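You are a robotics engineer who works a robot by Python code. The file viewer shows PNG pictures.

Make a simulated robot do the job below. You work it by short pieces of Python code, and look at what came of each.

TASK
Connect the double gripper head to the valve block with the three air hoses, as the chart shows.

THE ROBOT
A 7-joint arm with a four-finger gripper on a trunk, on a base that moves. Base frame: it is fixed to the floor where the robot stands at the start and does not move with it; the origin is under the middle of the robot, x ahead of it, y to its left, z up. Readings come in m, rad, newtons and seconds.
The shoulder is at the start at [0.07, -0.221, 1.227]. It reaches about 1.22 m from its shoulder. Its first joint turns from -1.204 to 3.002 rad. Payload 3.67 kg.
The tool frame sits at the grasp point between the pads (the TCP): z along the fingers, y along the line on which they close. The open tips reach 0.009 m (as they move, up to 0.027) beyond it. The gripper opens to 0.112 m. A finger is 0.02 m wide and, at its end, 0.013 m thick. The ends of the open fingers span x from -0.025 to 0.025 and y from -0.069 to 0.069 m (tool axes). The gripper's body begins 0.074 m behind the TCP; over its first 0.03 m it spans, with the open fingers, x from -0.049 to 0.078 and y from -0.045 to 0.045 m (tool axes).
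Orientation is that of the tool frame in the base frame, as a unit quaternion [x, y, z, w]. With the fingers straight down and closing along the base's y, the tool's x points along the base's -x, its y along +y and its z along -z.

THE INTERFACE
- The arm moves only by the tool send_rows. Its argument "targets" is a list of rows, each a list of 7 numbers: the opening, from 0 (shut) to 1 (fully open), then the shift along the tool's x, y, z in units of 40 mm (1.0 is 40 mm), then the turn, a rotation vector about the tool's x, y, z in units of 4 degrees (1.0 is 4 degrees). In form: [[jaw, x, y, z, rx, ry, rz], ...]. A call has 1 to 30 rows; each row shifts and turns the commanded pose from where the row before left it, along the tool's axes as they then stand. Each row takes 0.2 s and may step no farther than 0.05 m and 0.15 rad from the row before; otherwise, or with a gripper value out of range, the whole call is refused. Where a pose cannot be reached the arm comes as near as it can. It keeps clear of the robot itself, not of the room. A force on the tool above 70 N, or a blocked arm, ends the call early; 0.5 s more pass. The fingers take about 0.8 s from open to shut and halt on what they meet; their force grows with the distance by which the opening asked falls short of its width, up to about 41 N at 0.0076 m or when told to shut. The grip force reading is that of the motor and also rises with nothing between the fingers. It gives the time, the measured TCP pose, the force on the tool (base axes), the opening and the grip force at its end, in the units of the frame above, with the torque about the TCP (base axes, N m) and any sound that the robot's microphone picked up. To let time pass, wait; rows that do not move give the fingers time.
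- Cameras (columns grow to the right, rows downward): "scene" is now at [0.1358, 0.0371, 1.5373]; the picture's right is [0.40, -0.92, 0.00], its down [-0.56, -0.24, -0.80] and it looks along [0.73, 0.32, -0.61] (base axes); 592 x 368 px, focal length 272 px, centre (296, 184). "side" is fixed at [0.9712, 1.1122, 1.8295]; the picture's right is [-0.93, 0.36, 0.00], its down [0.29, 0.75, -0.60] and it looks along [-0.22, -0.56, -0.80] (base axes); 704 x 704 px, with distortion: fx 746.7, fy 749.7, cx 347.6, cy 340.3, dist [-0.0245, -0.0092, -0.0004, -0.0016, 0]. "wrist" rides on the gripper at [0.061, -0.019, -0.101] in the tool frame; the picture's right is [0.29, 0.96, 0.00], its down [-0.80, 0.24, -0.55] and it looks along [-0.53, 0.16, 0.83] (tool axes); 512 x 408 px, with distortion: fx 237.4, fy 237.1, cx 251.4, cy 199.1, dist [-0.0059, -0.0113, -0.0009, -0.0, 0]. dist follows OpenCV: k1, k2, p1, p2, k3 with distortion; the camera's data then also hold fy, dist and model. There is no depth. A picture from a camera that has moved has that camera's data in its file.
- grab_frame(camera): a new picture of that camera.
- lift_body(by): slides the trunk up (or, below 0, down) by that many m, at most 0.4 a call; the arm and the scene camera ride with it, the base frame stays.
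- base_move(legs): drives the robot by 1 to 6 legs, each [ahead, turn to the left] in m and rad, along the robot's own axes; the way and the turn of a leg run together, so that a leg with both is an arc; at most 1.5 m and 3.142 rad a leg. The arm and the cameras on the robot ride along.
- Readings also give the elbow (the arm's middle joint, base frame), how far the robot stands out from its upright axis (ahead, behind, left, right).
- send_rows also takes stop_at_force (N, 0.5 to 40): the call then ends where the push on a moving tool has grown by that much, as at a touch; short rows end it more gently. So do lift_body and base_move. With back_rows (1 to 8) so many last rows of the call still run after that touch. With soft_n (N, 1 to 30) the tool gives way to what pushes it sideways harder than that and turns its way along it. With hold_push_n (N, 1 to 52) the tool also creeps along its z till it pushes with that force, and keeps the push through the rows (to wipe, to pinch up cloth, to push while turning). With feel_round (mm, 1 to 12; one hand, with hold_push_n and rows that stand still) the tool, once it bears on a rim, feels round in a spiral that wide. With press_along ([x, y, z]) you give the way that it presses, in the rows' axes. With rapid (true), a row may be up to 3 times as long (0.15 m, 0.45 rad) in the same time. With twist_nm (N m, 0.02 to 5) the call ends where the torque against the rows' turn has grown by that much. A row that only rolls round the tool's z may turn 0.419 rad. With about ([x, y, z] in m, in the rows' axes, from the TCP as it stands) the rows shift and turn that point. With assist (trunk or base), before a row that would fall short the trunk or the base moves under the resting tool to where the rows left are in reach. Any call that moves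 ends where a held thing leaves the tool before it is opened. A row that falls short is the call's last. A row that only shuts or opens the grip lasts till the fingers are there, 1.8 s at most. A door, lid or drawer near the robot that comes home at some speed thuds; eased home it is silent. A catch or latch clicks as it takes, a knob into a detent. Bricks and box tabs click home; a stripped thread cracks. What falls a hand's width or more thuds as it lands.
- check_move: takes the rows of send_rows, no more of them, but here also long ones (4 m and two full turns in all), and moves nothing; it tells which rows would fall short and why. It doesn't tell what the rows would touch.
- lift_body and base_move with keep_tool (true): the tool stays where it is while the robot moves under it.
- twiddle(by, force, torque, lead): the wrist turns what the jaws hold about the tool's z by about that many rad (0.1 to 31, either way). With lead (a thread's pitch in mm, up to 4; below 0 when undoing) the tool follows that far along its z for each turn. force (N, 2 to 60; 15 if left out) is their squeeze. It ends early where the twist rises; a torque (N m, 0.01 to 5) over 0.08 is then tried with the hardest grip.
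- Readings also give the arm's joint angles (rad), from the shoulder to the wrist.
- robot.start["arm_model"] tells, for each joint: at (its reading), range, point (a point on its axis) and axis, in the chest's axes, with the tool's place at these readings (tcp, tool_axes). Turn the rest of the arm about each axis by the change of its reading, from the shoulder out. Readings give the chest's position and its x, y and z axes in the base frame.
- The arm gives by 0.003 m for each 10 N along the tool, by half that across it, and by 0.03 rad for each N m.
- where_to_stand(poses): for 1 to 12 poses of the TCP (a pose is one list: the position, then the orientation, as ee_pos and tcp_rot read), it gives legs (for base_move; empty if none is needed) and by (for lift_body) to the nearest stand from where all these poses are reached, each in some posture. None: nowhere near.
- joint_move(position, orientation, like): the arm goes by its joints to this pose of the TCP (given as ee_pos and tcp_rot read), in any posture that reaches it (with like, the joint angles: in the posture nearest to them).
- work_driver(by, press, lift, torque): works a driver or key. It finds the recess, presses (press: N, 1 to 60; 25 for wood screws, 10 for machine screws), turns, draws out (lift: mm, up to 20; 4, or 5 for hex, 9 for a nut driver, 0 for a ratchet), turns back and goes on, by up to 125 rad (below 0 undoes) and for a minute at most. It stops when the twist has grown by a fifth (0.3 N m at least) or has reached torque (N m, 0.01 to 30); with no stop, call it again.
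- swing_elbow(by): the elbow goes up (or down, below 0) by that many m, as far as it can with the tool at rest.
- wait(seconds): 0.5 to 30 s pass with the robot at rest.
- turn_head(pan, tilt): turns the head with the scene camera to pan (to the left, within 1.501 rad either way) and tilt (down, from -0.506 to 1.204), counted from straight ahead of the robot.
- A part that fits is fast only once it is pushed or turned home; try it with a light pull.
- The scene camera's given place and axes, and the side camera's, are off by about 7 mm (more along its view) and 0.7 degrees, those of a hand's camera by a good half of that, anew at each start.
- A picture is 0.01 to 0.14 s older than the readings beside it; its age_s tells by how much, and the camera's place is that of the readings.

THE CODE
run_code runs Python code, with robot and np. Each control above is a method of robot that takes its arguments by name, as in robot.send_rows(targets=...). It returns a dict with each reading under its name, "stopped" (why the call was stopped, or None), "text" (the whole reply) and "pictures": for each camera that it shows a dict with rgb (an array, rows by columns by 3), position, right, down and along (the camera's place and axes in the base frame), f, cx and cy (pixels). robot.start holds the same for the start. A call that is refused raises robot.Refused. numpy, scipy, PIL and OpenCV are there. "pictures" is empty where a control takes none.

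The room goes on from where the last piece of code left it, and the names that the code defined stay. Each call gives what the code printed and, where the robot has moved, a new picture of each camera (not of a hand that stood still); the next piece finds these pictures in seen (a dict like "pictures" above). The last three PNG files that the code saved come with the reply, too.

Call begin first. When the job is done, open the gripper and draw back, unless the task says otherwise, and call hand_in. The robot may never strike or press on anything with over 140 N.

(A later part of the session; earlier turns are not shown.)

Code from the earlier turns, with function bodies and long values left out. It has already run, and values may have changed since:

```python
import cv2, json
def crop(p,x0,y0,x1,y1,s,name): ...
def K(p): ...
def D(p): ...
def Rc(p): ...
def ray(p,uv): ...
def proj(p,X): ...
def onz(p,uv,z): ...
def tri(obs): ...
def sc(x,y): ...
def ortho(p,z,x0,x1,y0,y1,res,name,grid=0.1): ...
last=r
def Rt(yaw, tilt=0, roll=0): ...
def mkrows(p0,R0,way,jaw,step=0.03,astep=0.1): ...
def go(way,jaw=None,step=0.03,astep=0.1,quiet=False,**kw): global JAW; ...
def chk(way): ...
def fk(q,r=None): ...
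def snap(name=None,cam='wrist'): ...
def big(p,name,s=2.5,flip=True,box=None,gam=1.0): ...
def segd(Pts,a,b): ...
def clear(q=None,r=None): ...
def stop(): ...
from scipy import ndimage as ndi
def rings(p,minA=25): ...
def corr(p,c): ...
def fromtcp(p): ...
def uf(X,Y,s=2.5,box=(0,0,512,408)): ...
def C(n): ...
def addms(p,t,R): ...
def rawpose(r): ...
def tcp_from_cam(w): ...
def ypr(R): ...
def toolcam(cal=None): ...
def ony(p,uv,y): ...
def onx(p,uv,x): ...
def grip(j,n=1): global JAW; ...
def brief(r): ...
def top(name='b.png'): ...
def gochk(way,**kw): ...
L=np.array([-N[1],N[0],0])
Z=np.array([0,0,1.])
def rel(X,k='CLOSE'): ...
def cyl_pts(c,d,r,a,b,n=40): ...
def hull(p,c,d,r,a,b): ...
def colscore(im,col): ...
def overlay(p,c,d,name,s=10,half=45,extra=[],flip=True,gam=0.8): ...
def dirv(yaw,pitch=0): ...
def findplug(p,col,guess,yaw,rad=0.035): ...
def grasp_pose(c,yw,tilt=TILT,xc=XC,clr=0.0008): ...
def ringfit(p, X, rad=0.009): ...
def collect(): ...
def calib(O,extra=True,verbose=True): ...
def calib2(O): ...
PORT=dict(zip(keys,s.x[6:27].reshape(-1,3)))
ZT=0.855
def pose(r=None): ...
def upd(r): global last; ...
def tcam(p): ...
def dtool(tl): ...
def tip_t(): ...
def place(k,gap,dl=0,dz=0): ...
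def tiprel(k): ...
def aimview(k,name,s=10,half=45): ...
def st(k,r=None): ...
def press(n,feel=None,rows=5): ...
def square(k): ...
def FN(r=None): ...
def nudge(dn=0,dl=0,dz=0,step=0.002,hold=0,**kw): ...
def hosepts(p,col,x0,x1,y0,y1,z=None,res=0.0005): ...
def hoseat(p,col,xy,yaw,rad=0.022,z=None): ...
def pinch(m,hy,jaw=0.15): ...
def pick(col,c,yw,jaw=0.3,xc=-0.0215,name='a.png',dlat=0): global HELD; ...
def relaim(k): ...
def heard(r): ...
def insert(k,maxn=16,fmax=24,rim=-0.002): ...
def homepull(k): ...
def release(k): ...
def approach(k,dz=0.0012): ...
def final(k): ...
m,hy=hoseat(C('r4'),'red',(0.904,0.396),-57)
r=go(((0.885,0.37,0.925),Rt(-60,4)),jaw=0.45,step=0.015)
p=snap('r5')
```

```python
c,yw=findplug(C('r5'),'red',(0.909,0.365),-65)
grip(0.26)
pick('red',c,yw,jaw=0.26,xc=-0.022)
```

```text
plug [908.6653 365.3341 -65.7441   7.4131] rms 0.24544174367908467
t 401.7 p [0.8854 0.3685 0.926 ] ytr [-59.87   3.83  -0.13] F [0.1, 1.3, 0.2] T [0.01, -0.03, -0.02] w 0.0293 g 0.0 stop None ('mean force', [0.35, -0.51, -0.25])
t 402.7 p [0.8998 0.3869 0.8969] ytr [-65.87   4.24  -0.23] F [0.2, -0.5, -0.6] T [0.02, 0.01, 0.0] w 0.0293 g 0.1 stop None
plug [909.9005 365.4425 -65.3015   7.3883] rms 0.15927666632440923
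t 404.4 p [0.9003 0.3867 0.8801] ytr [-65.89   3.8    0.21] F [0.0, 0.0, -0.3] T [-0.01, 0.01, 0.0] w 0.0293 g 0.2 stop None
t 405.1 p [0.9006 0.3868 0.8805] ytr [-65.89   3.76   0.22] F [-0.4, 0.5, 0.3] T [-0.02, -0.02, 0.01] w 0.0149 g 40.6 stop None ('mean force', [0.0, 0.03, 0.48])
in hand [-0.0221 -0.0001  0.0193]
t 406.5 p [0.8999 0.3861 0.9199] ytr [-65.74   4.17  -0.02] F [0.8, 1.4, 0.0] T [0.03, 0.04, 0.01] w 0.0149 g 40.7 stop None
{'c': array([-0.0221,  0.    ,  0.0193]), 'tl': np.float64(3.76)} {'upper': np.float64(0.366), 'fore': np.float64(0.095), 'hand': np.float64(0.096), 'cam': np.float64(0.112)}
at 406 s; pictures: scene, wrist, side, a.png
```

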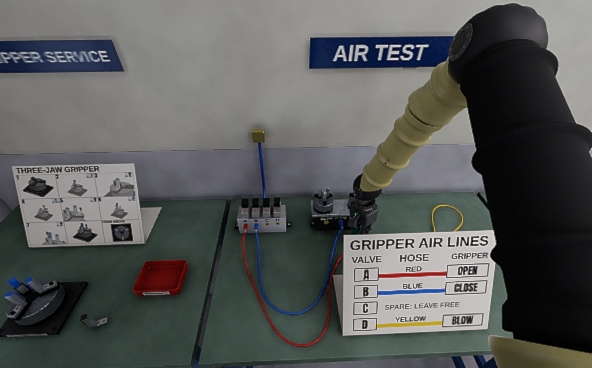

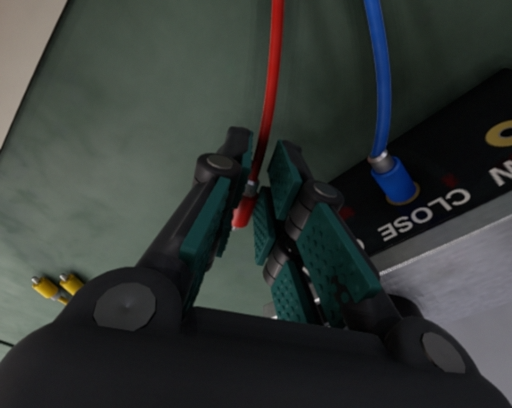

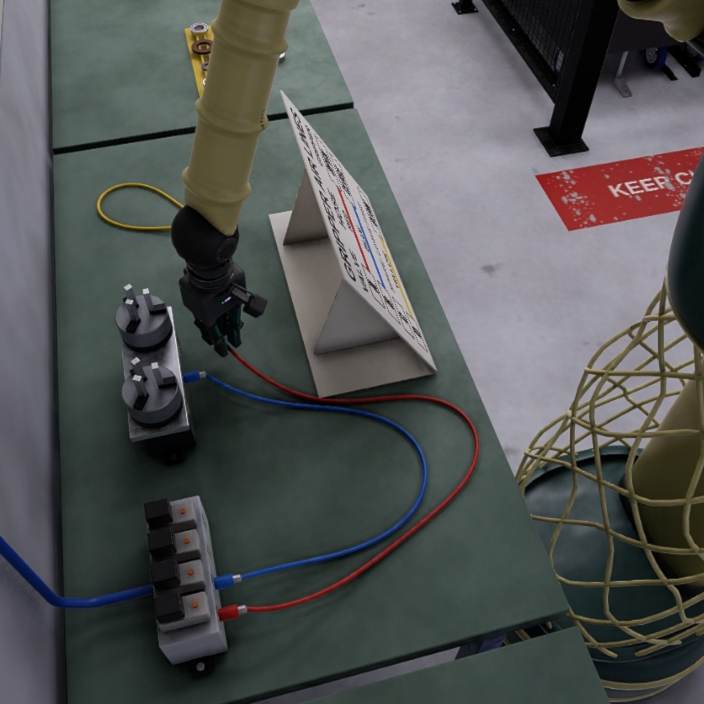

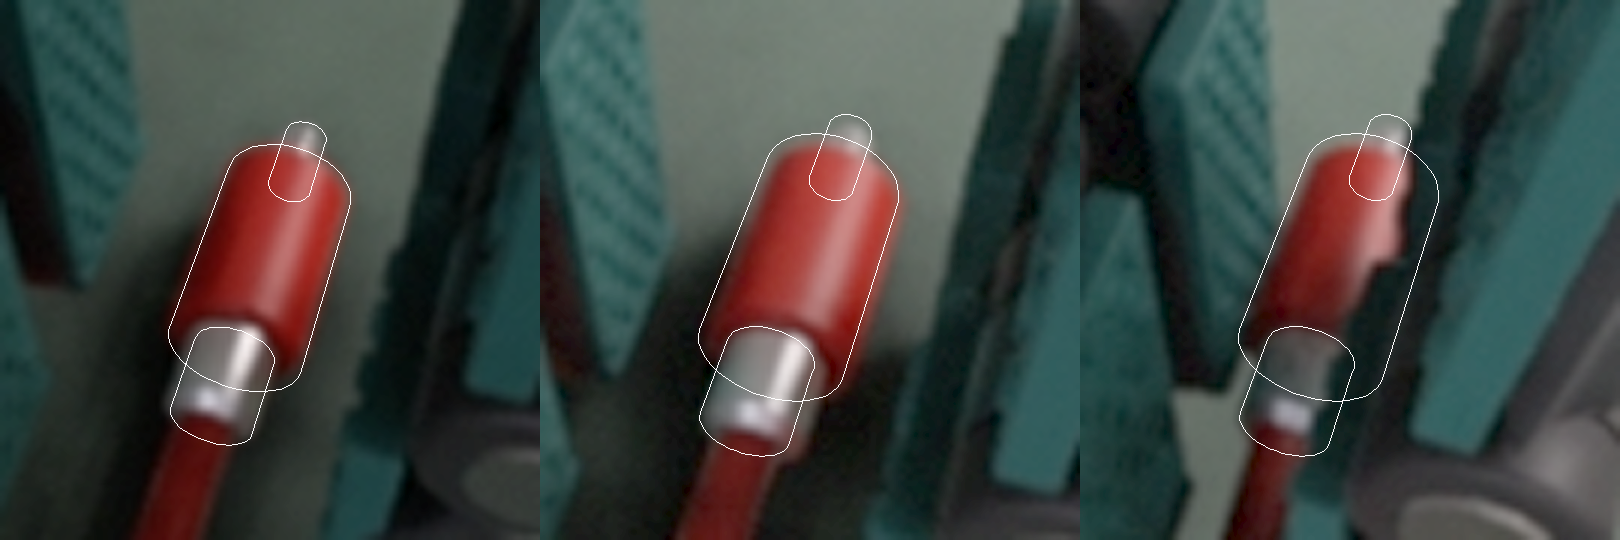

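```python
HELD=dict(c=np.array([-0.021,0,0.0191]),tl=3.9)
r=gochk([(np.array([0.885,0.385,0.922]),Rt(-35,4))],step=0.01,astep=0.07)
approach('OPEN')
```

```text
t 408.4 p [0.8849 0.386  0.9217] ytr [-35.15   4.13   0.07] F [-1.3, -0.2, -0.7] T [0.02, -0.01, 0.0] w 0.0149 g 41.0 stop None
t 410.1 p [0.8899 0.3894 0.9226] ytr [-6.12  4.01 -0.1 ] F [0.2, -0.1, 0.0] T [-0.02, -0.02, 0.0] w 0.0149 g 40.7 stop None
  tip rel mm [-34.1    0.07   1.71]
{'upper': np.float64(0.36), 'fore': np.float64(0.08), 'hand': np.float64(0.079), 'cam': np.float64(0.087)}
t 411.4 p [0.9127 0.3862 0.9214] ytr [-6.16  3.95 -0.14] F [-0.9, -0.4, -0.3] T [-0.01, 0.01, -0.01] w 0.0149 g 40.5 stop None
  tip rel mm [-11.12  -0.64   0.48]
{'upper': np.float64(0.349), 'fore': np.float64(0.097), 'hand': np.float64(0.101), 'cam': np.float64(0.107)}
at 411 s; pictures: scene, wrist, side, a.png
```

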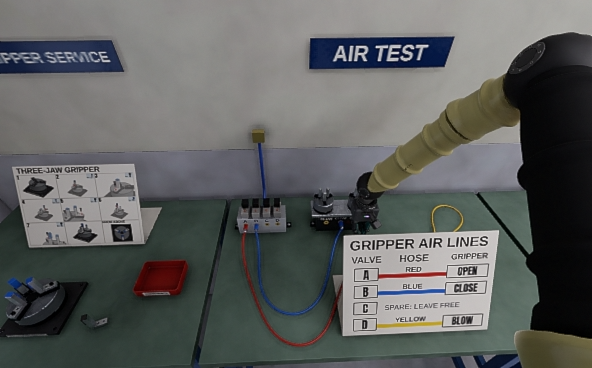

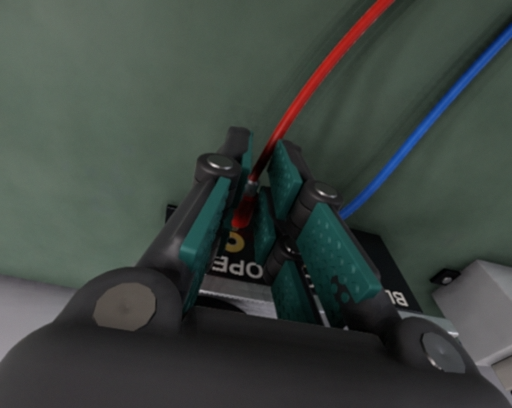

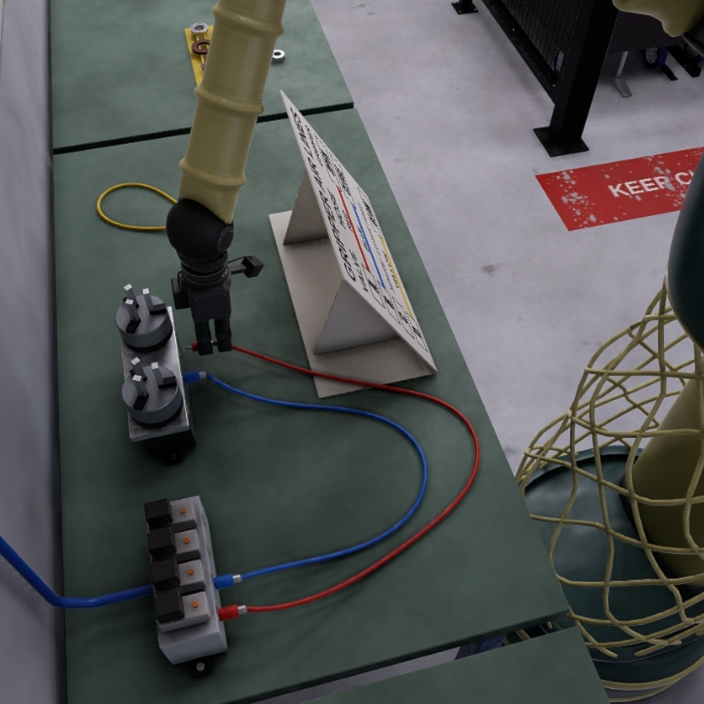

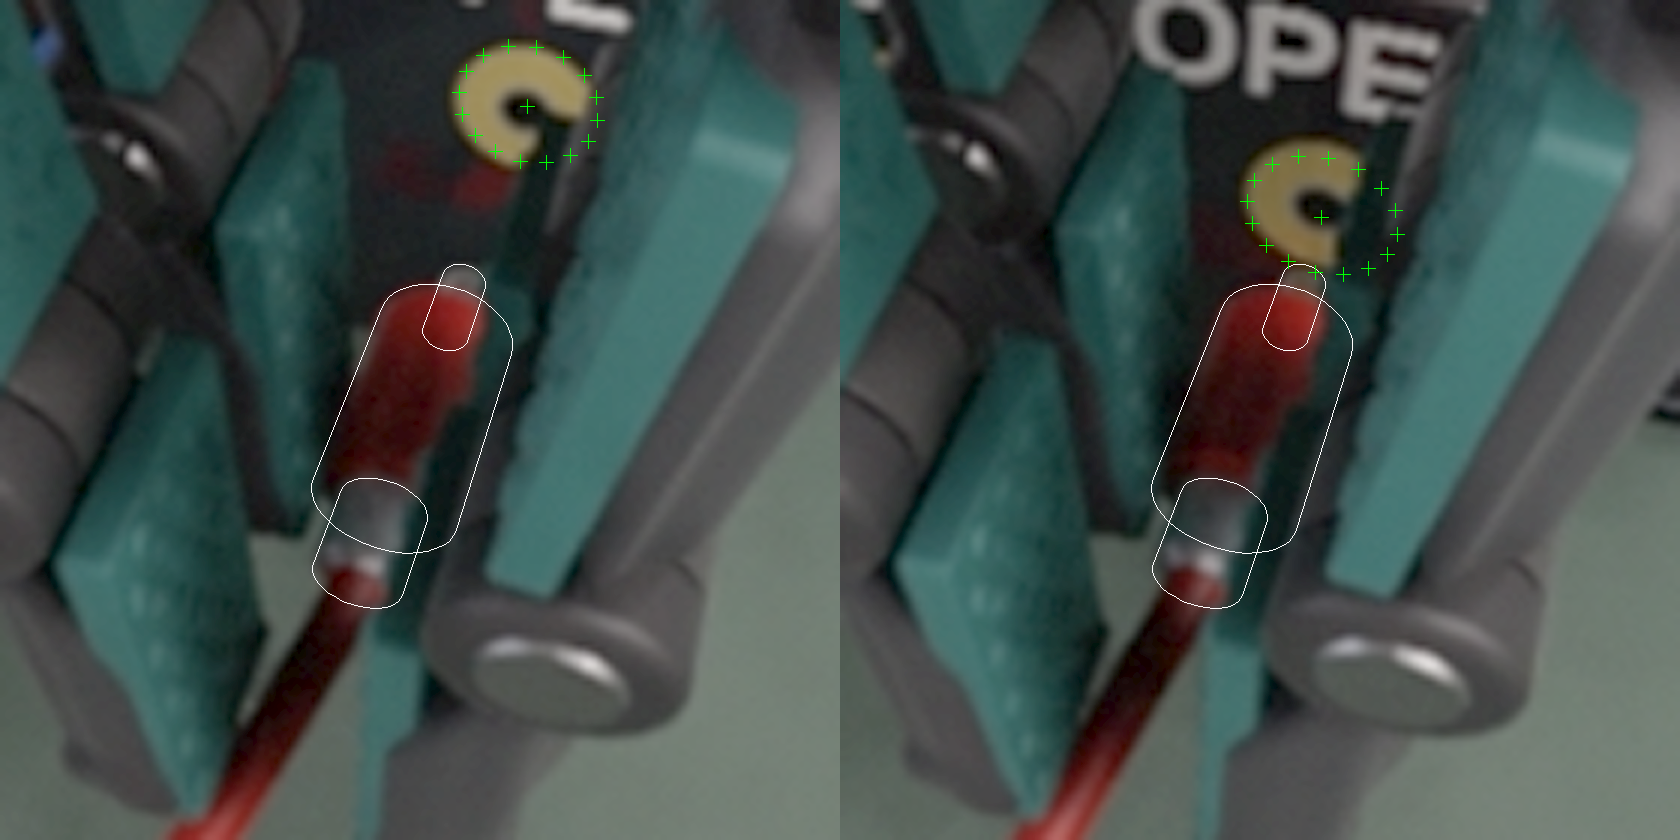

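```python
def partial(q,k):
    im=q['rgb'].astype(np.float32); y=cv2.GaussianBlur(np.minimum(im[...,0],im[...,1])-im[...,2],(0,0),0.5)
    a=np.radians(np.linspace(-50,100,26)); U=np.outer(np.cos(a),L)+np.outer(np.sin(a),Z)
    best=None; g=np.arange(-4,4.01,0.2)*1e-3; DL,DZ=np.meshgrid(g,g,indexing='ij'); O_=PORT[k]+DL.reshape(-1,1,1)*L+DZ.reshape(-1,1,1)*Z
    def samp(r):
        uv=proj(q,(O_+r*U).reshape(-1,3)); return ndi.map_coordinates(y,[uv[:,1],uv[:,0]],order=1).reshape(-1,len(a)).mean(1)
    s=samp(0.0084)-samp(0.0101)+0.7*(samp(0.0050)-samp(0.0032)); i=np.argmax(s)
    return np.array([0,DL.ravel()[i],DZ.ravel()[i]]),s[i]
def ownaim(k):
    p=snap(); q=C(p); t,R=tcp_from_cam(p); o,s=partial(q,k); tp=rel(t+R@tip_t(),k); print('  tip',np.round(tp*1e3,1),'ring',np.round(o*1e3,1),round(float(s),1),'rel',np.round((tp-o)*1e3,1)); return tp-o,tp
E=[]
for dn in (-0.006,-0.005,0.004,0.004,0.003):
    nudge(dn,hold=2); E.append(np.r_[ownaim('OPEN')])
print(np.mean(E,0)*1e3)
```

```text
tip [-17.8  -0.4   1.6] ring [0.  0.8 0.6] 36.9 rel [-17.8  -1.2   1. ]
  tip [-22.3   0.2  -0. ] ring [0.  0.4 0.4] 39.2 rel [-22.3  -0.2  -0.4]
  tip [-20.5  -0.7   1.5] ring [ 0.   0.4 -0.2] 35.1 rel [-20.5  -1.1   1.7]
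  tip [-15.4  -1.8   0.7] ring [ 0.  -0.6  0. ] 33.4 rel [-15.4  -1.2   0.7]
  tip [-13.2   0.5   0.9] ring [ 0.   0.8 -0.6] 35.2 rel [-13.2  -0.3   1.5]
[-17.8441  -0.8015   0.887  -17.8441  -0.4415   0.927 ]
at 416 s; pictures: scene, wrist, side
```

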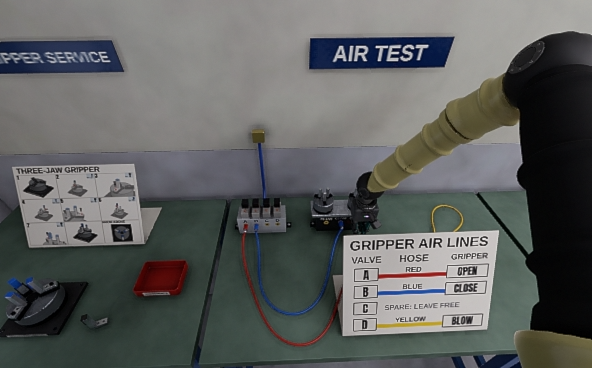

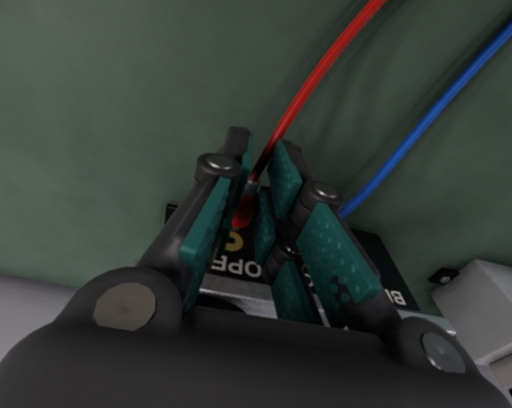

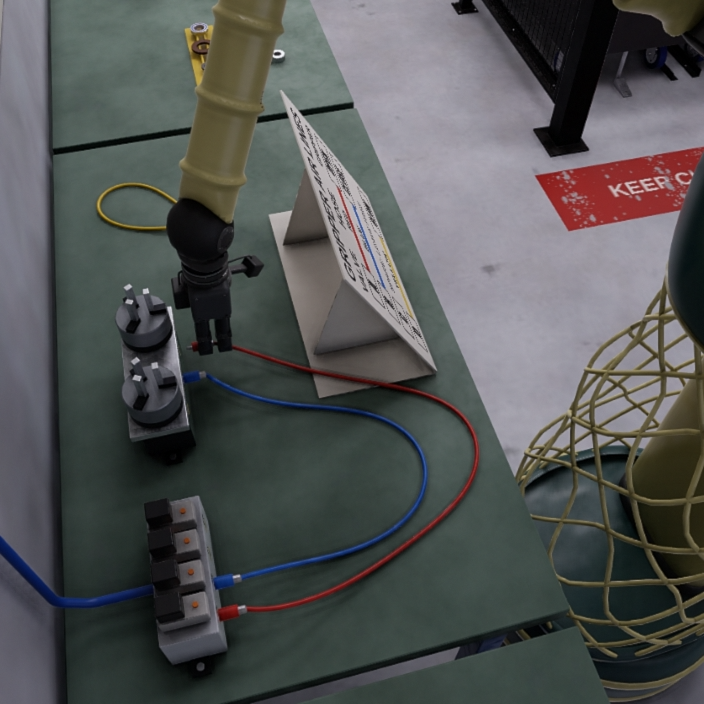

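```python
nudge(0.007,0.0006,0.0006,hold=2); st('OPEN')
ok=insert('OPEN',26); ok=ok and homepull('OPEN'); print(ok)
aimview('OPEN','a.png');
crop(snap(cam='side'),120,270,260,400,8,'b.png')
```

```text
t 417.6 tip [-5.   1.4  2.2] F nlz [0.4 0.2 0.1] T [-0.02, 0.01, 0.01] w 0.0149 stop 
t 418.5 tip [-4.1  0.1  1.7] F nlz [-0.5  0.1 -0.2] T [0.01, 0.02, -0.05] w 0.0149 stop 
t 419.4 tip [-2.7  0.5  0.6] F nlz [ 0.3 -0.1  0. ] T [0.0, -0.01, 0.0] w 0.0149 stop 
t 420.3 tip [-2.6  0.5  0.4] F nlz [ 0.2 -0.3 -0. ] T [-0.02, 0.02, -0.02] w 0.0149 stop 
t 421.4 tip [-1.9 -0.7  2. ] F nlz [-1.2  1.8  0.5] T [0.06, 0.0, 0.07] w 0.0149 stop 
t 422.2 tip [-1.9 -0.7  1.9] F nlz [-0.2  1.8  0.9] T [0.03, -0.05, 0.03] w 0.0149 stop 
t 423.1 tip [-1.4 -1.3  2.4] F nlz [-2.2  1.7  0.9] T [0.05, 0.01, 0.07] w 0.0149 stop 
t 424.0 tip [-0.9  1.5  1.4] F nlz [-3.6  1.8  1.6] T [0.07, 0.02, 0.09] w 0.0149 stop 
t 424.9 tip [-0.4  0.5  0.6] F nlz [-4.7  0.5  2.2] T [0.01, 0.02, -0.01] w 0.0149 stop 
t 425.8 tip [0.4 1.  1.5] F nlz [-5.4 -0.4  0.2] T [0.01, 0.09, -0.02] w 0.0149 stop 
t 426.7 tip [1.8 0.9 1. ] F nlz [-6.5  0.   1.6] T [0.0, 0.07, -0.01] w 0.0149 stop 
t 427.6 tip [ 1.9 -0.1  2. ] F nlz [-8.7  0.3  0.3] T [-0.02, 0.18, 0.0] w 0.0149 stop 
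t 428.5 tip [ 2.2 -0.1  2.1] F nlz [-9.9  0.2  1.8] T [0.05, 0.13, -0.02] w 0.0149 stop 
t 429.4 tip [2.3 1.3 1.8] F nlz [-11.9   0.7   0.8] T [0.04, 0.24, 0.04] w 0.0149 stop 
t 430.3 tip [ 3.2 -0.7  0.1] F nlz [-13.6   1.1  -0. ] T [0.08, 0.29, 0.05] w 0.0149 stop 
t 431.2 tip [ 3.1 -0.8  0.2] F nlz [-13.8   0.9  -0.3] T [0.08, 0.31, 0.02] w 0.0149 stop 
t 432.1 tip [4.9 0.4 1.9] F nlz [-12.5   0.8   1.3] T [0.04, 0.2, 0.02] w 0.0149 stop  ('heard', 'snap')
t 433.0 tip [4.9 0.4 1.9] F nlz [-11.9   0.9   0.9] T [0.06, 0.21, 0.03] w 0.0149 stop 
t 433.9 tip [7.1 1.4 0.8] F nlz [-12.1   0.6   1.4] T [0.05, 0.18, 0.03] w 0.0149 stop 
t 434.8 tip [7.2 1.3 0.8] F nlz [-13.9   0.6   2.1] T [0.05, 0.21, -0.05] w 0.0149 stop 
t 435.7 tip [8.  1.2 2.4] F nlz [-18.6   0.8   2.3] T [0.07, 0.3, -0.01] w 0.0149 stop 
t 436.6 tip [6.8 0.7 0.5] F nlz [-14.8   1.7   1.2] T [0.06, 0.23, 0.06] w 0.0149 stop 
t 437.5 tip [7.  0.5 0. ] F nlz [-9.2  2.1  0.8] T [0.04, 0.18, 0.04] w 0.0149 stop 
t 438.4 tip [7.3 1.5 1.8] F nlz [-3.5  0.   0.4] T [0.02, 0.13, -0.01] w 0.0149 stop 
t 439.3 tip [7.3 0.  0.8] F nlz [-2.1 -0.8  0.9] T [0.01, 0.02, -0.05] w 0.0149 stop 
t 440.2 tip [7.2 0.1 0.9] F nlz [ 1.5 -1.6 -1.5] T [-0.05, 0.03, -0.08] w 0.0149 stop 
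t 441.1 tip [7.3 0.1 0.8] F nlz [ 4.3 -1.7 -1.4] T [-0.04, -0.07, -0.05] w 0.0149 stop 
t 442.0 tip [7.9 1.4 1.4] F nlz [ 7.7 -2.1 -2. ] T [-0.09, -0.08, -0.09] w 0.0149 stop 
holds
True
  seen BLOW offset mm [-0.    0.63  0.29]
  tip rel mm [7.86 1.36 1.41]
at 442 s; pictures: scene, wrist, side, a.png, b.png
```

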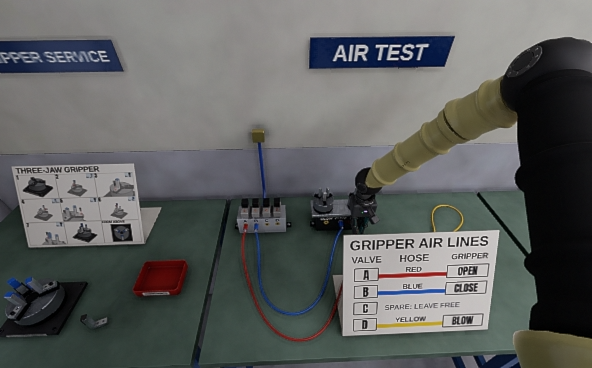

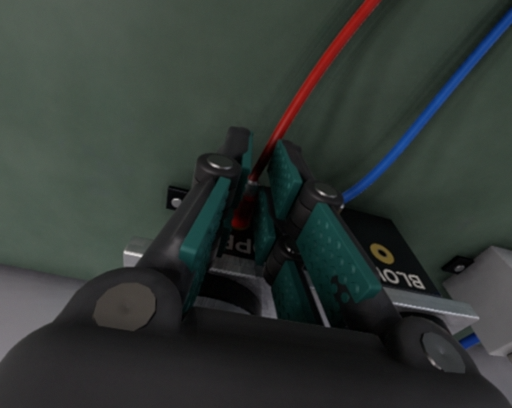

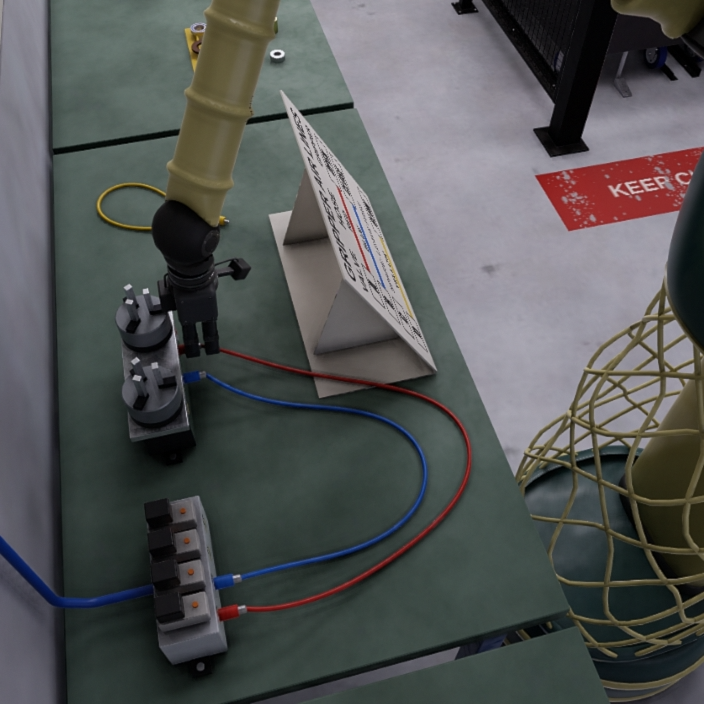

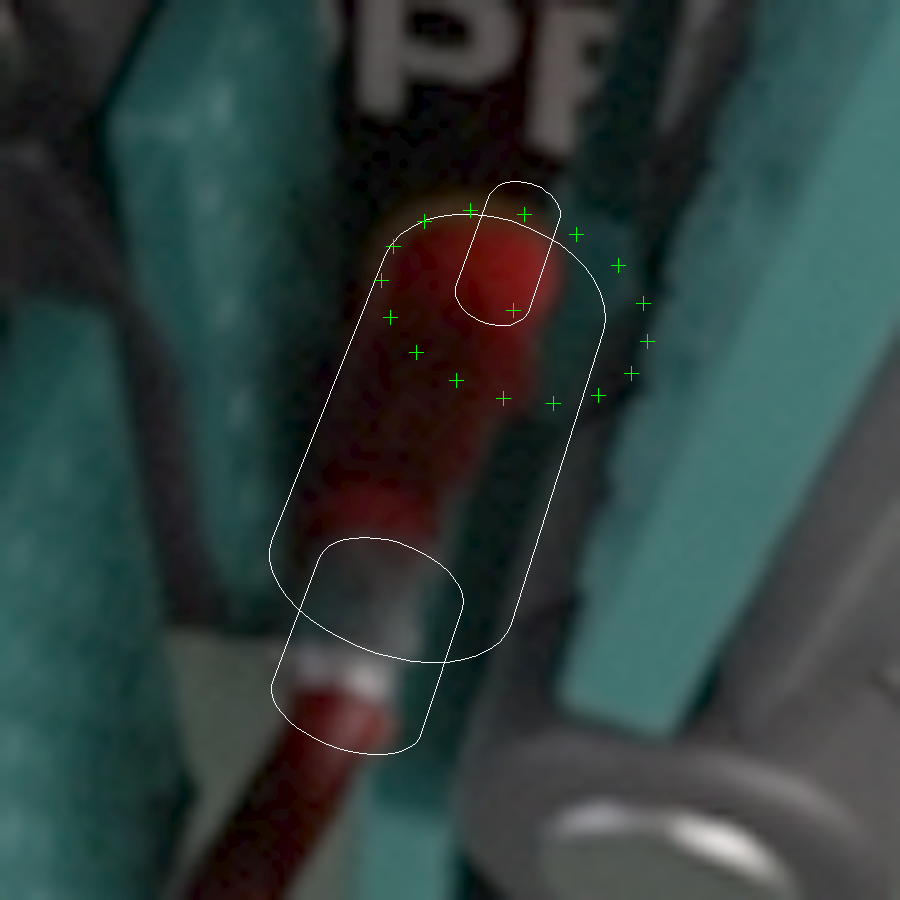

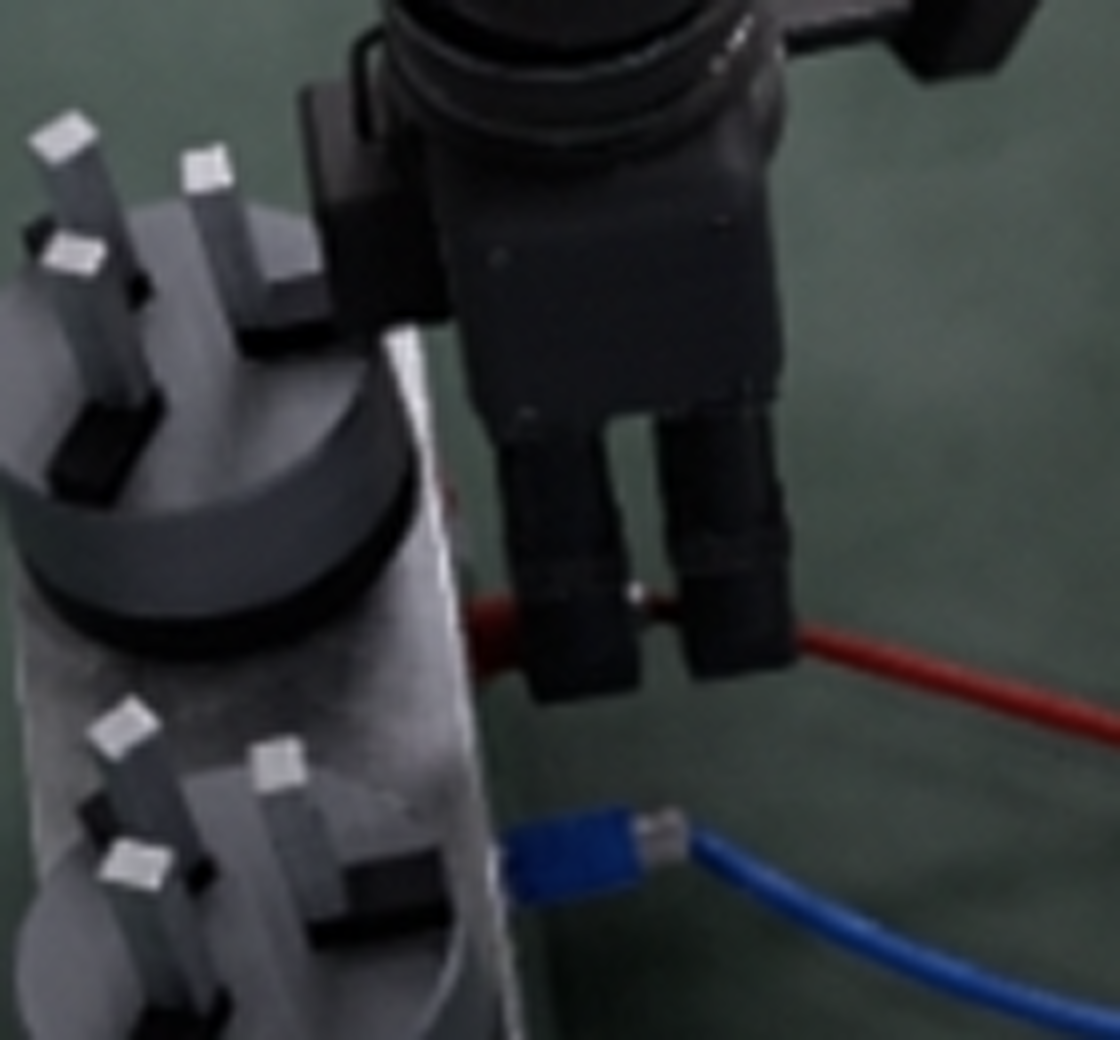

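```python
release('OPEN')
r=gochk([(np.array([0.89,0.36,1.0]),Rt(-6,2)),(np.array([0.90,0.20,1.04]),Rt(-40,0))],jaw=0.4); print(clear(),last['elbow'],last['joint angles'])
r=gochk([(np.array([0.90,0.14,1.04]),Rt(-130,0)),(np.array([0.885,0.09,1.0]),Rt(-215,0))],astep=0.13); print(clear(),last['elbow'],last['joint angles'])
r=gochk([(np.array([0.875,0.09,0.93]),Rt(-215,4))],jaw=0.7); print(clear(),last['elbow'],last['joint angles'])
p=snap('y1'); ortho(C(p),ZT+0.006,0.78,0.96,0.0,0.18,0.0002,'a.png',0.02);
```

```text
t 442.9 tip [7.2 0.1 0.9] F nlz [-0.7  1.3  0.8] T [0.04, -0.03, 0.04] w 0.0149 stop 
t 443.5 p [0.9322 0.3853 0.9217] ytr [-6.16  3.41 -0.02] F [-0.1, 0.8, 0.1] T [0.01, 0.01, 0.01] w 0.025 g 0.3 stop None ('mean force', [-0.06, 0.26, 0.22])
t 446.2 p [0.909  0.3875 0.9582] ytr [-6.13  3.41 -0.06] F [-0.4, 0.2, 0.4] T [-0.03, 0.02, 0.02] w 0.025 g 0.1 stop None
t 448.3 p [0.8991 0.2025 1.0392] ytr [-40.36   0.14   0.19] F [-0.5, 0.4, -0.6] T [0.0, -0.02, 0.02] w 0.0448 g 0.0 stop None
{'upper': np.float64(0.415), 'fore': np.float64(0.174), 'hand': np.float64(0.125), 'cam': np.float64(0.09)} [0.5569, 0.1662, 1.5998] [2.234, 0.672, 0.169, 1.621, 2.286, 0.738, -2.251]
t 453.8 p [0.8868 0.0888 0.9986] ytr [145.45   0.19  -0.18] F [0.3, -0.7, -1.1] T [0.0, 0.03, -0.05] w 0.0448 g 0.0 stop None
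{'upper': np.float64(0.394), 'fore': np.float64(0.149), 'hand': np.float64(0.126), 'cam': np.float64(0.215)} [0.5543, 0.1464, 1.5664] [2.168, 0.71, 0.047, 1.464, 2.477, 0.71, 0.485]
t 455.5 p [0.8751 0.0917 0.9301] ytr [144.61   3.82   0.13] F [0.4, -0.7, 0.5] T [-0.01, -0.02, 0.01] w 0.0789 g 0.1 stop None
{'upper': np.float64(0.343), 'fore': np.float64(0.106), 'hand': np.float64(0.124), 'cam': np.float64(0.223)} [0.5672, 0.1332, 1.5083] [2.025, 0.752, 0.145, 1.4, 2.44, 0.737, 0.504]
at 456 s; pictures: scene, wrist, side, a.png
```

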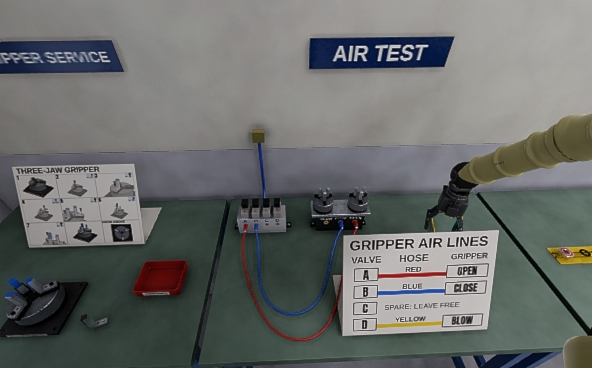

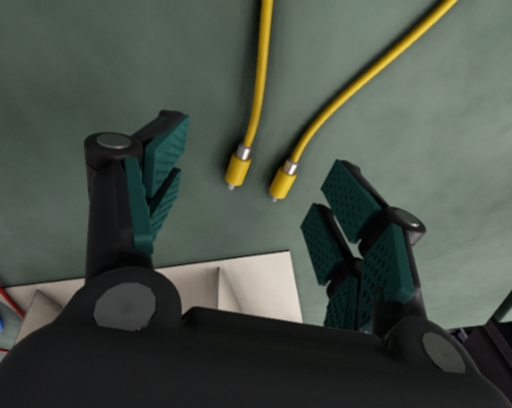

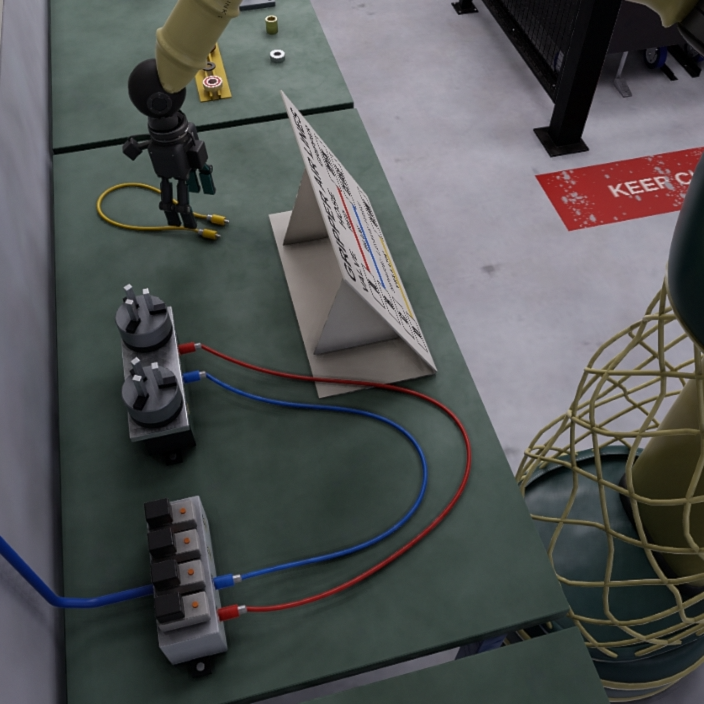

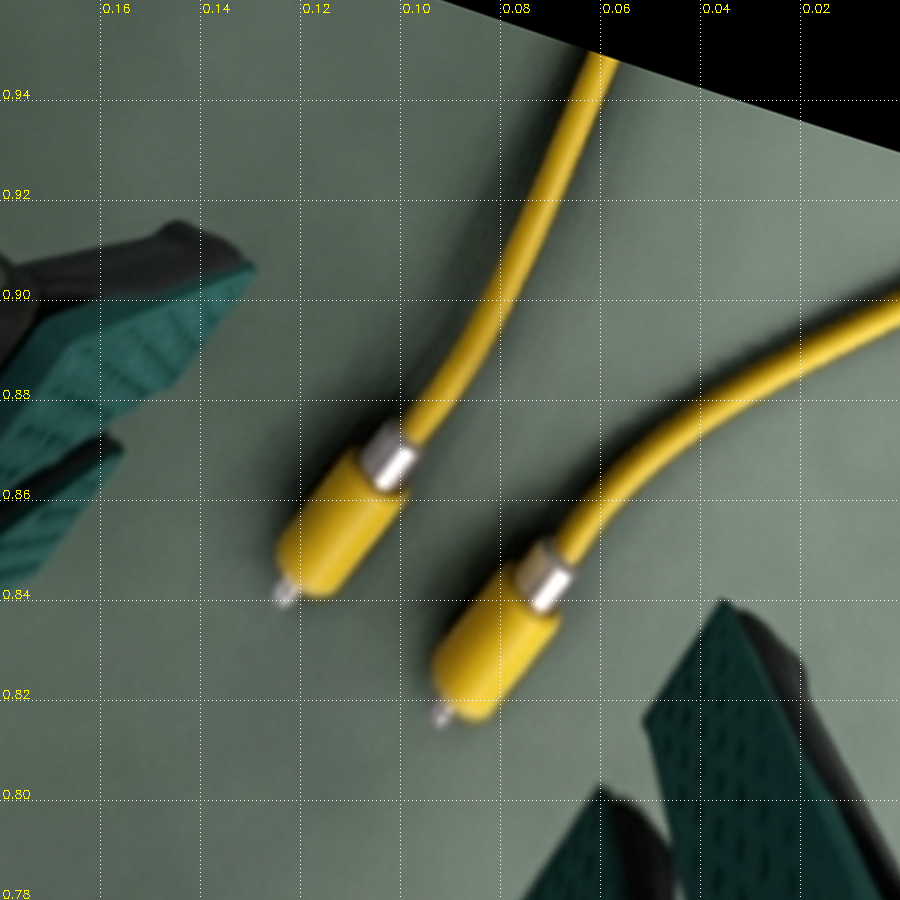

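```python
c,yw=findplug(C('y1'),'yellow',(0.857,0.111),143,rad=0.026)
_fp=findplug
def findplug(p,col,guess,yaw,rad=0.026): return _fp(p,col,guess,yaw,rad)
r=go((np.array([0.873,0.098,0.93]),Rt(yw,4)),jaw=0.24); grip(0.24)
pick('yellow',c,yw,jaw=0.24,xc=-0.022)
```

```text
plug [857.339  110.289  142.4923   7.5446] rms 0.18922956624626072
t 457.2 p [0.8725 0.0958 0.9315] ytr [142.89   4.    -0.16] F [1.0, 0.3, -0.6] T [0.02, -0.02, 0.02] w 0.0266 g 0.0 stop None
t 457.5 p [0.8726 0.0958 0.9313] ytr [142.9    4.03  -0.16] F [-0.8, -1.0, -0.3] T [0.01, -0.02, -0.02] w 0.0266 g 0.1 stop None ('mean force', [-0.01, -0.22, 0.67])
t 458.5 p [0.8756 0.0983 0.8973] ytr [142.33   4.15  -0.09] F [0.1, -0.6, 0.8] T [-0.02, -0.01, 0.02] w 0.0266 g 0.0 stop None
plug [857.2767 110.3407 143.459    7.5907] rms 0.2726656858824732
t 460.9 p [0.8762 0.0953 0.8796] ytr [142.32   3.79   0.26] F [-0.2, 0.0, -0.5] T [-0.01, 0.03, -0.01] w 0.0266 g 0.1 stop stopped in row 7: the force on the tool changed by as much as was asked; the commanded pose now lies on the row's line, as far along as the tool got
t 461.4 p [0.8766 0.0956 0.8799] ytr [142.33   3.85   0.25] F [0.5, 0.5, -0.5] T [0.01, -0.03, 0.01] w 0.0147 g 41.0 stop None ('mean force', [0.19, 0.1, 0.0])
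in hand [-0.023  -0.0002  0.0189]
t 462.8 p [0.8735 0.0953 0.9183] ytr [142.37   4.07   0.28] F [-0.2, 0.0, -0.1] T [0.01, 0.0, -0.01] w 0.0147 g 40.2 stop None
  off by 0.0035 m 0.3 deg
{'c': array([-0.023 ,  0.    ,  0.0189]), 'tl': np.float64(3.85)} {'upper': np.float64(0.334), 'fore': np.float64(0.097), 'hand': np.float64(0.123), 'cam': np.float64(0.225)}
at 463 s; pictures: scene, wrist, side, a.png
```

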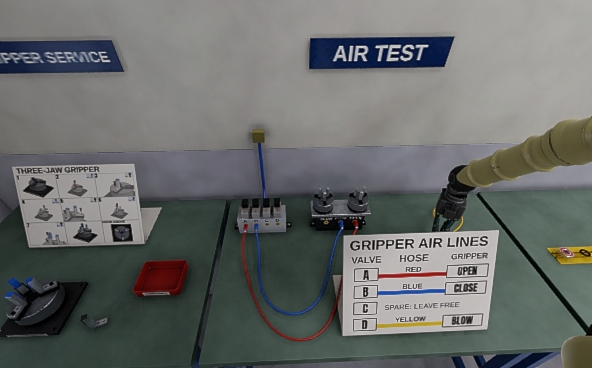

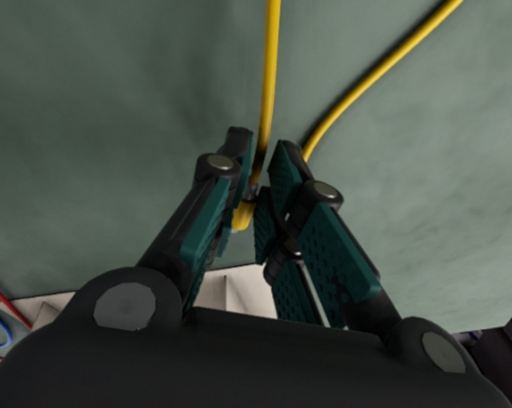

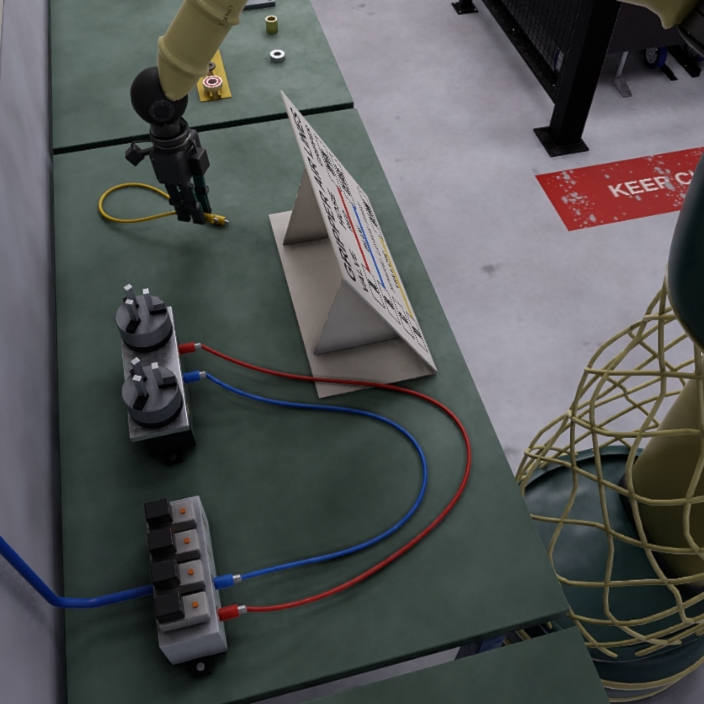

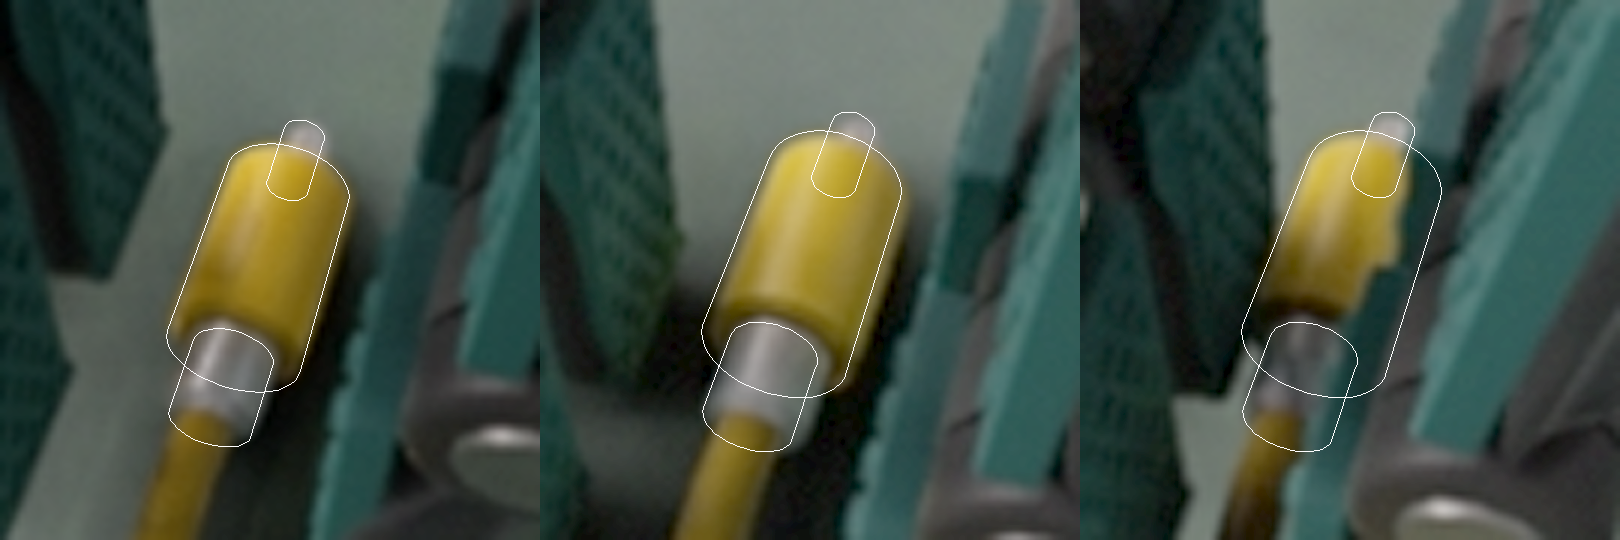

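```python
HELD=dict(c=np.array([-0.0227,0,0.0186]),tl=3.9)
r=gochk([(np.array([0.90,0.09,1.10]),Rt(143,4)),(np.array([0.90,0.10,1.25]),Rt(190,4)),(np.array([0.89,0.12,1.32]),Rt(270,4)),(np.array([0.88,0.14,1.35]),Rt(335,4))],step=0.012,astep=0.1); print(clear(),last['elbow'],last['joint angles'])
r=upd(robot.wait(seconds=1))
```

```text
t 474.7 p [0.8794 0.1366 1.3516] ytr [-24.97   3.8    0.34] F [0.3, -0.2, 0.2] T [0.03, -0.01, -0.01] w 0.0152 g 40.5 stop None
  off by 0.0038 m 0.4 deg
{'upper': np.float64(0.476), 'fore': np.float64(0.403), 'hand': np.float64(0.288), 'cam': np.float64(0.307)} [0.3918, 0.0635, 1.5969] [2.546, 1.019, 0.581, 1.574, 1.983, 1.431, -2.464]
at 476 s; pictures: scene, wrist, side
```

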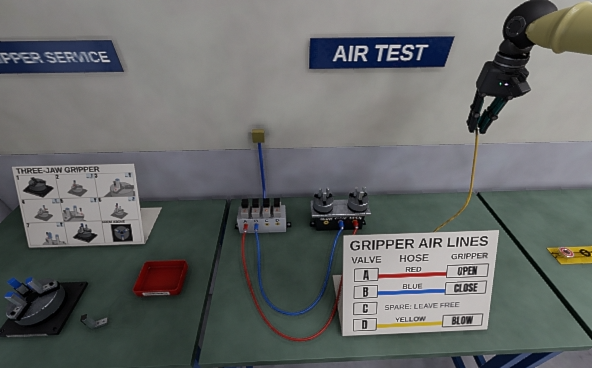

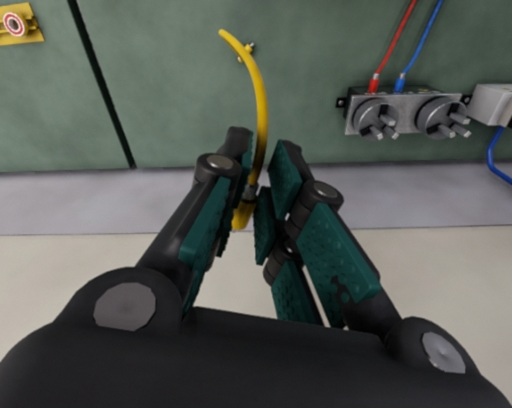

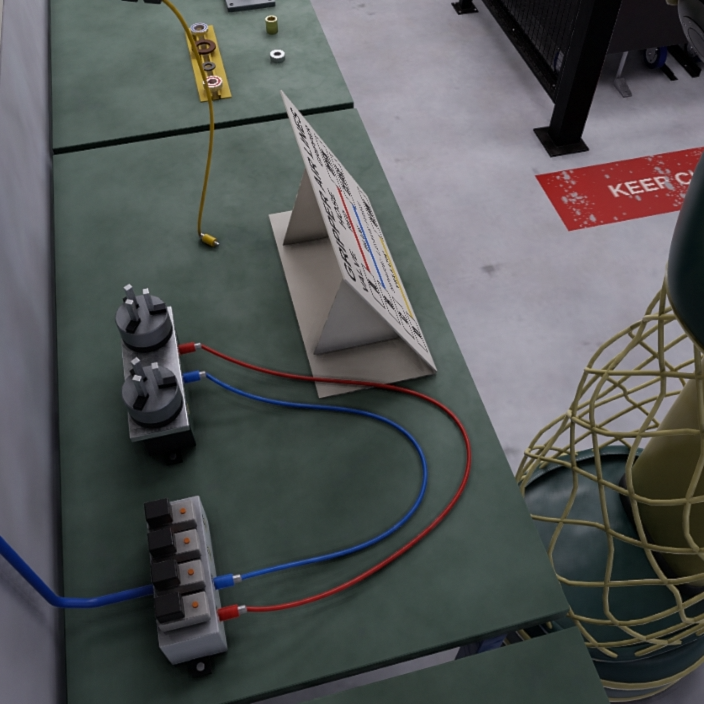

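```python
r=gochk([(np.array([0.89,0.15,1.47]),Rt(-20,4))],step=0.008); print(clear(),last['elbow'],last['joint angles'])
r=upd(robot.wait(seconds=2))
ps=snap(cam='side'); pw=snap()
crop(ps,140,100,290,280,5,'a.png')
```

```text
t 479.9 p [0.889  0.1509 1.4704] ytr [-19.88   4.25  -0.03] F [0.0, 0.2, -1.4] T [-0.03, -0.05, 0.03] w 0.0152 g 40.8 stop None
{'upper': np.float64(0.488), 'fore': np.float64(0.492), 'hand': np.float64(0.398), 'cam': np.float64(0.423)} [0.4013, 0.0922, 1.6431] [2.604, 0.925, 0.641, 1.449, 2.07, 1.573, -2.592]
at 483 s; pictures: scene, wrist, side, a.png
```

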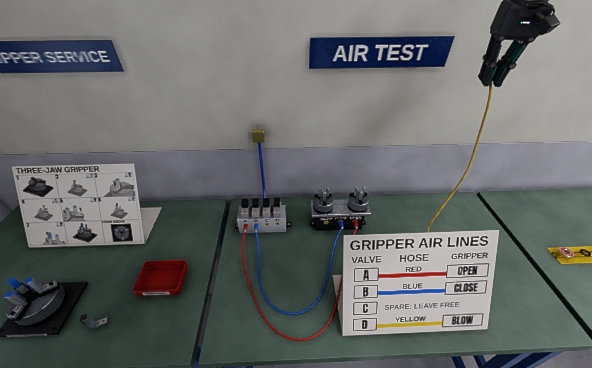

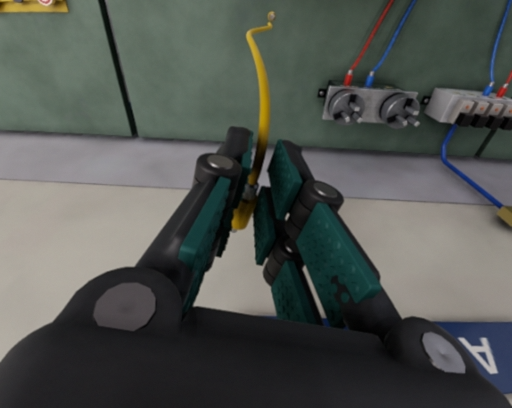

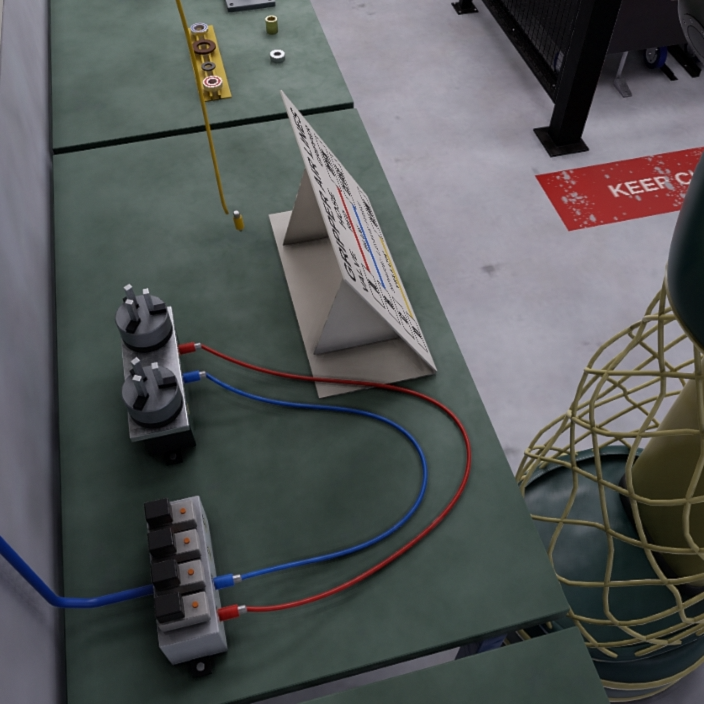

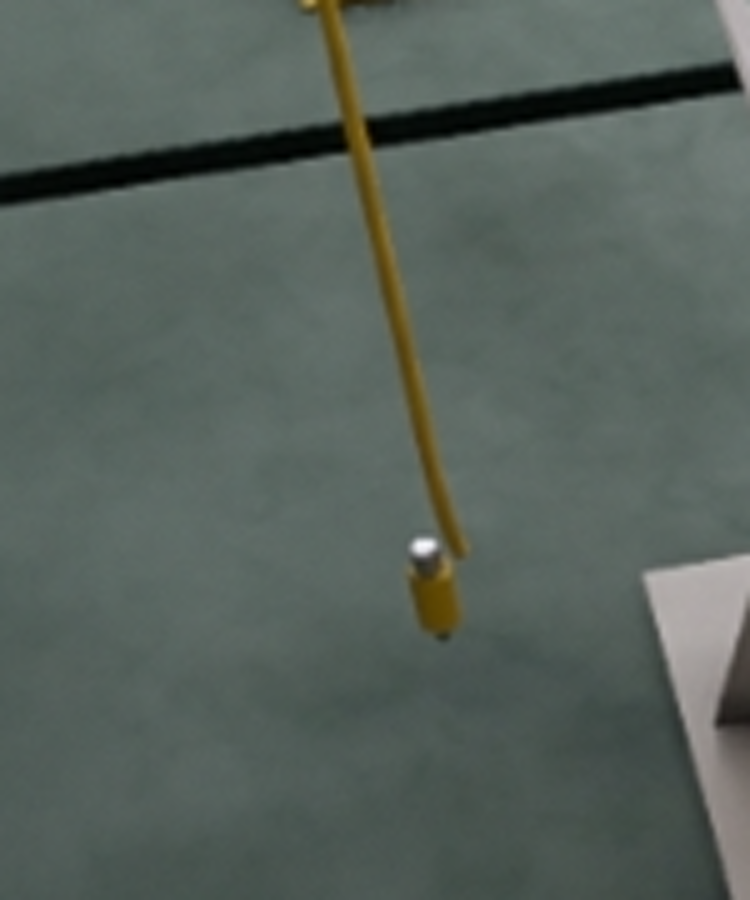

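```python
X,e=tri([(ps,(227,222)),(C(pw),(271,18))]); print(X,e,X-pose()[0])
off=X-pose()[0]
zt=max(1.47,0.975-off[2])
r=gochk([(np.array([0.91,0.17,zt]),Rt(-15,4)),(np.array([0.935,0.35,zt]),Rt(-10,4)),(np.array([0.96,0.55,zt]),Rt(-6,4))],step=0.01); print(clear(),last['elbow'],last['joint angles'])
r=upd(robot.wait(seconds=2))
```

```text
[0.8236 0.1858 0.9385] [0.0046, 0.0046] [-0.0658  0.0348 -0.5316]
t 496.7 p [0.9598 0.5509 1.5052] ytr [-6.07  3.82 -0.13] F [-0.5, 0.3, -1.0] T [0.02, 0.01, 0.01] w 0.0149 g 41.1 stop None
{'upper': np.float64(0.477), 'fore': np.float64(0.55), 'hand': np.float64(0.442), 'cam': np.float64(0.466)} [0.5422, 0.2866, 1.7276] [2.443, 0.447, 0.894, 1.445, 2.304, 1.468, -2.391]
at 499 s; pictures: scene, wrist, side
```

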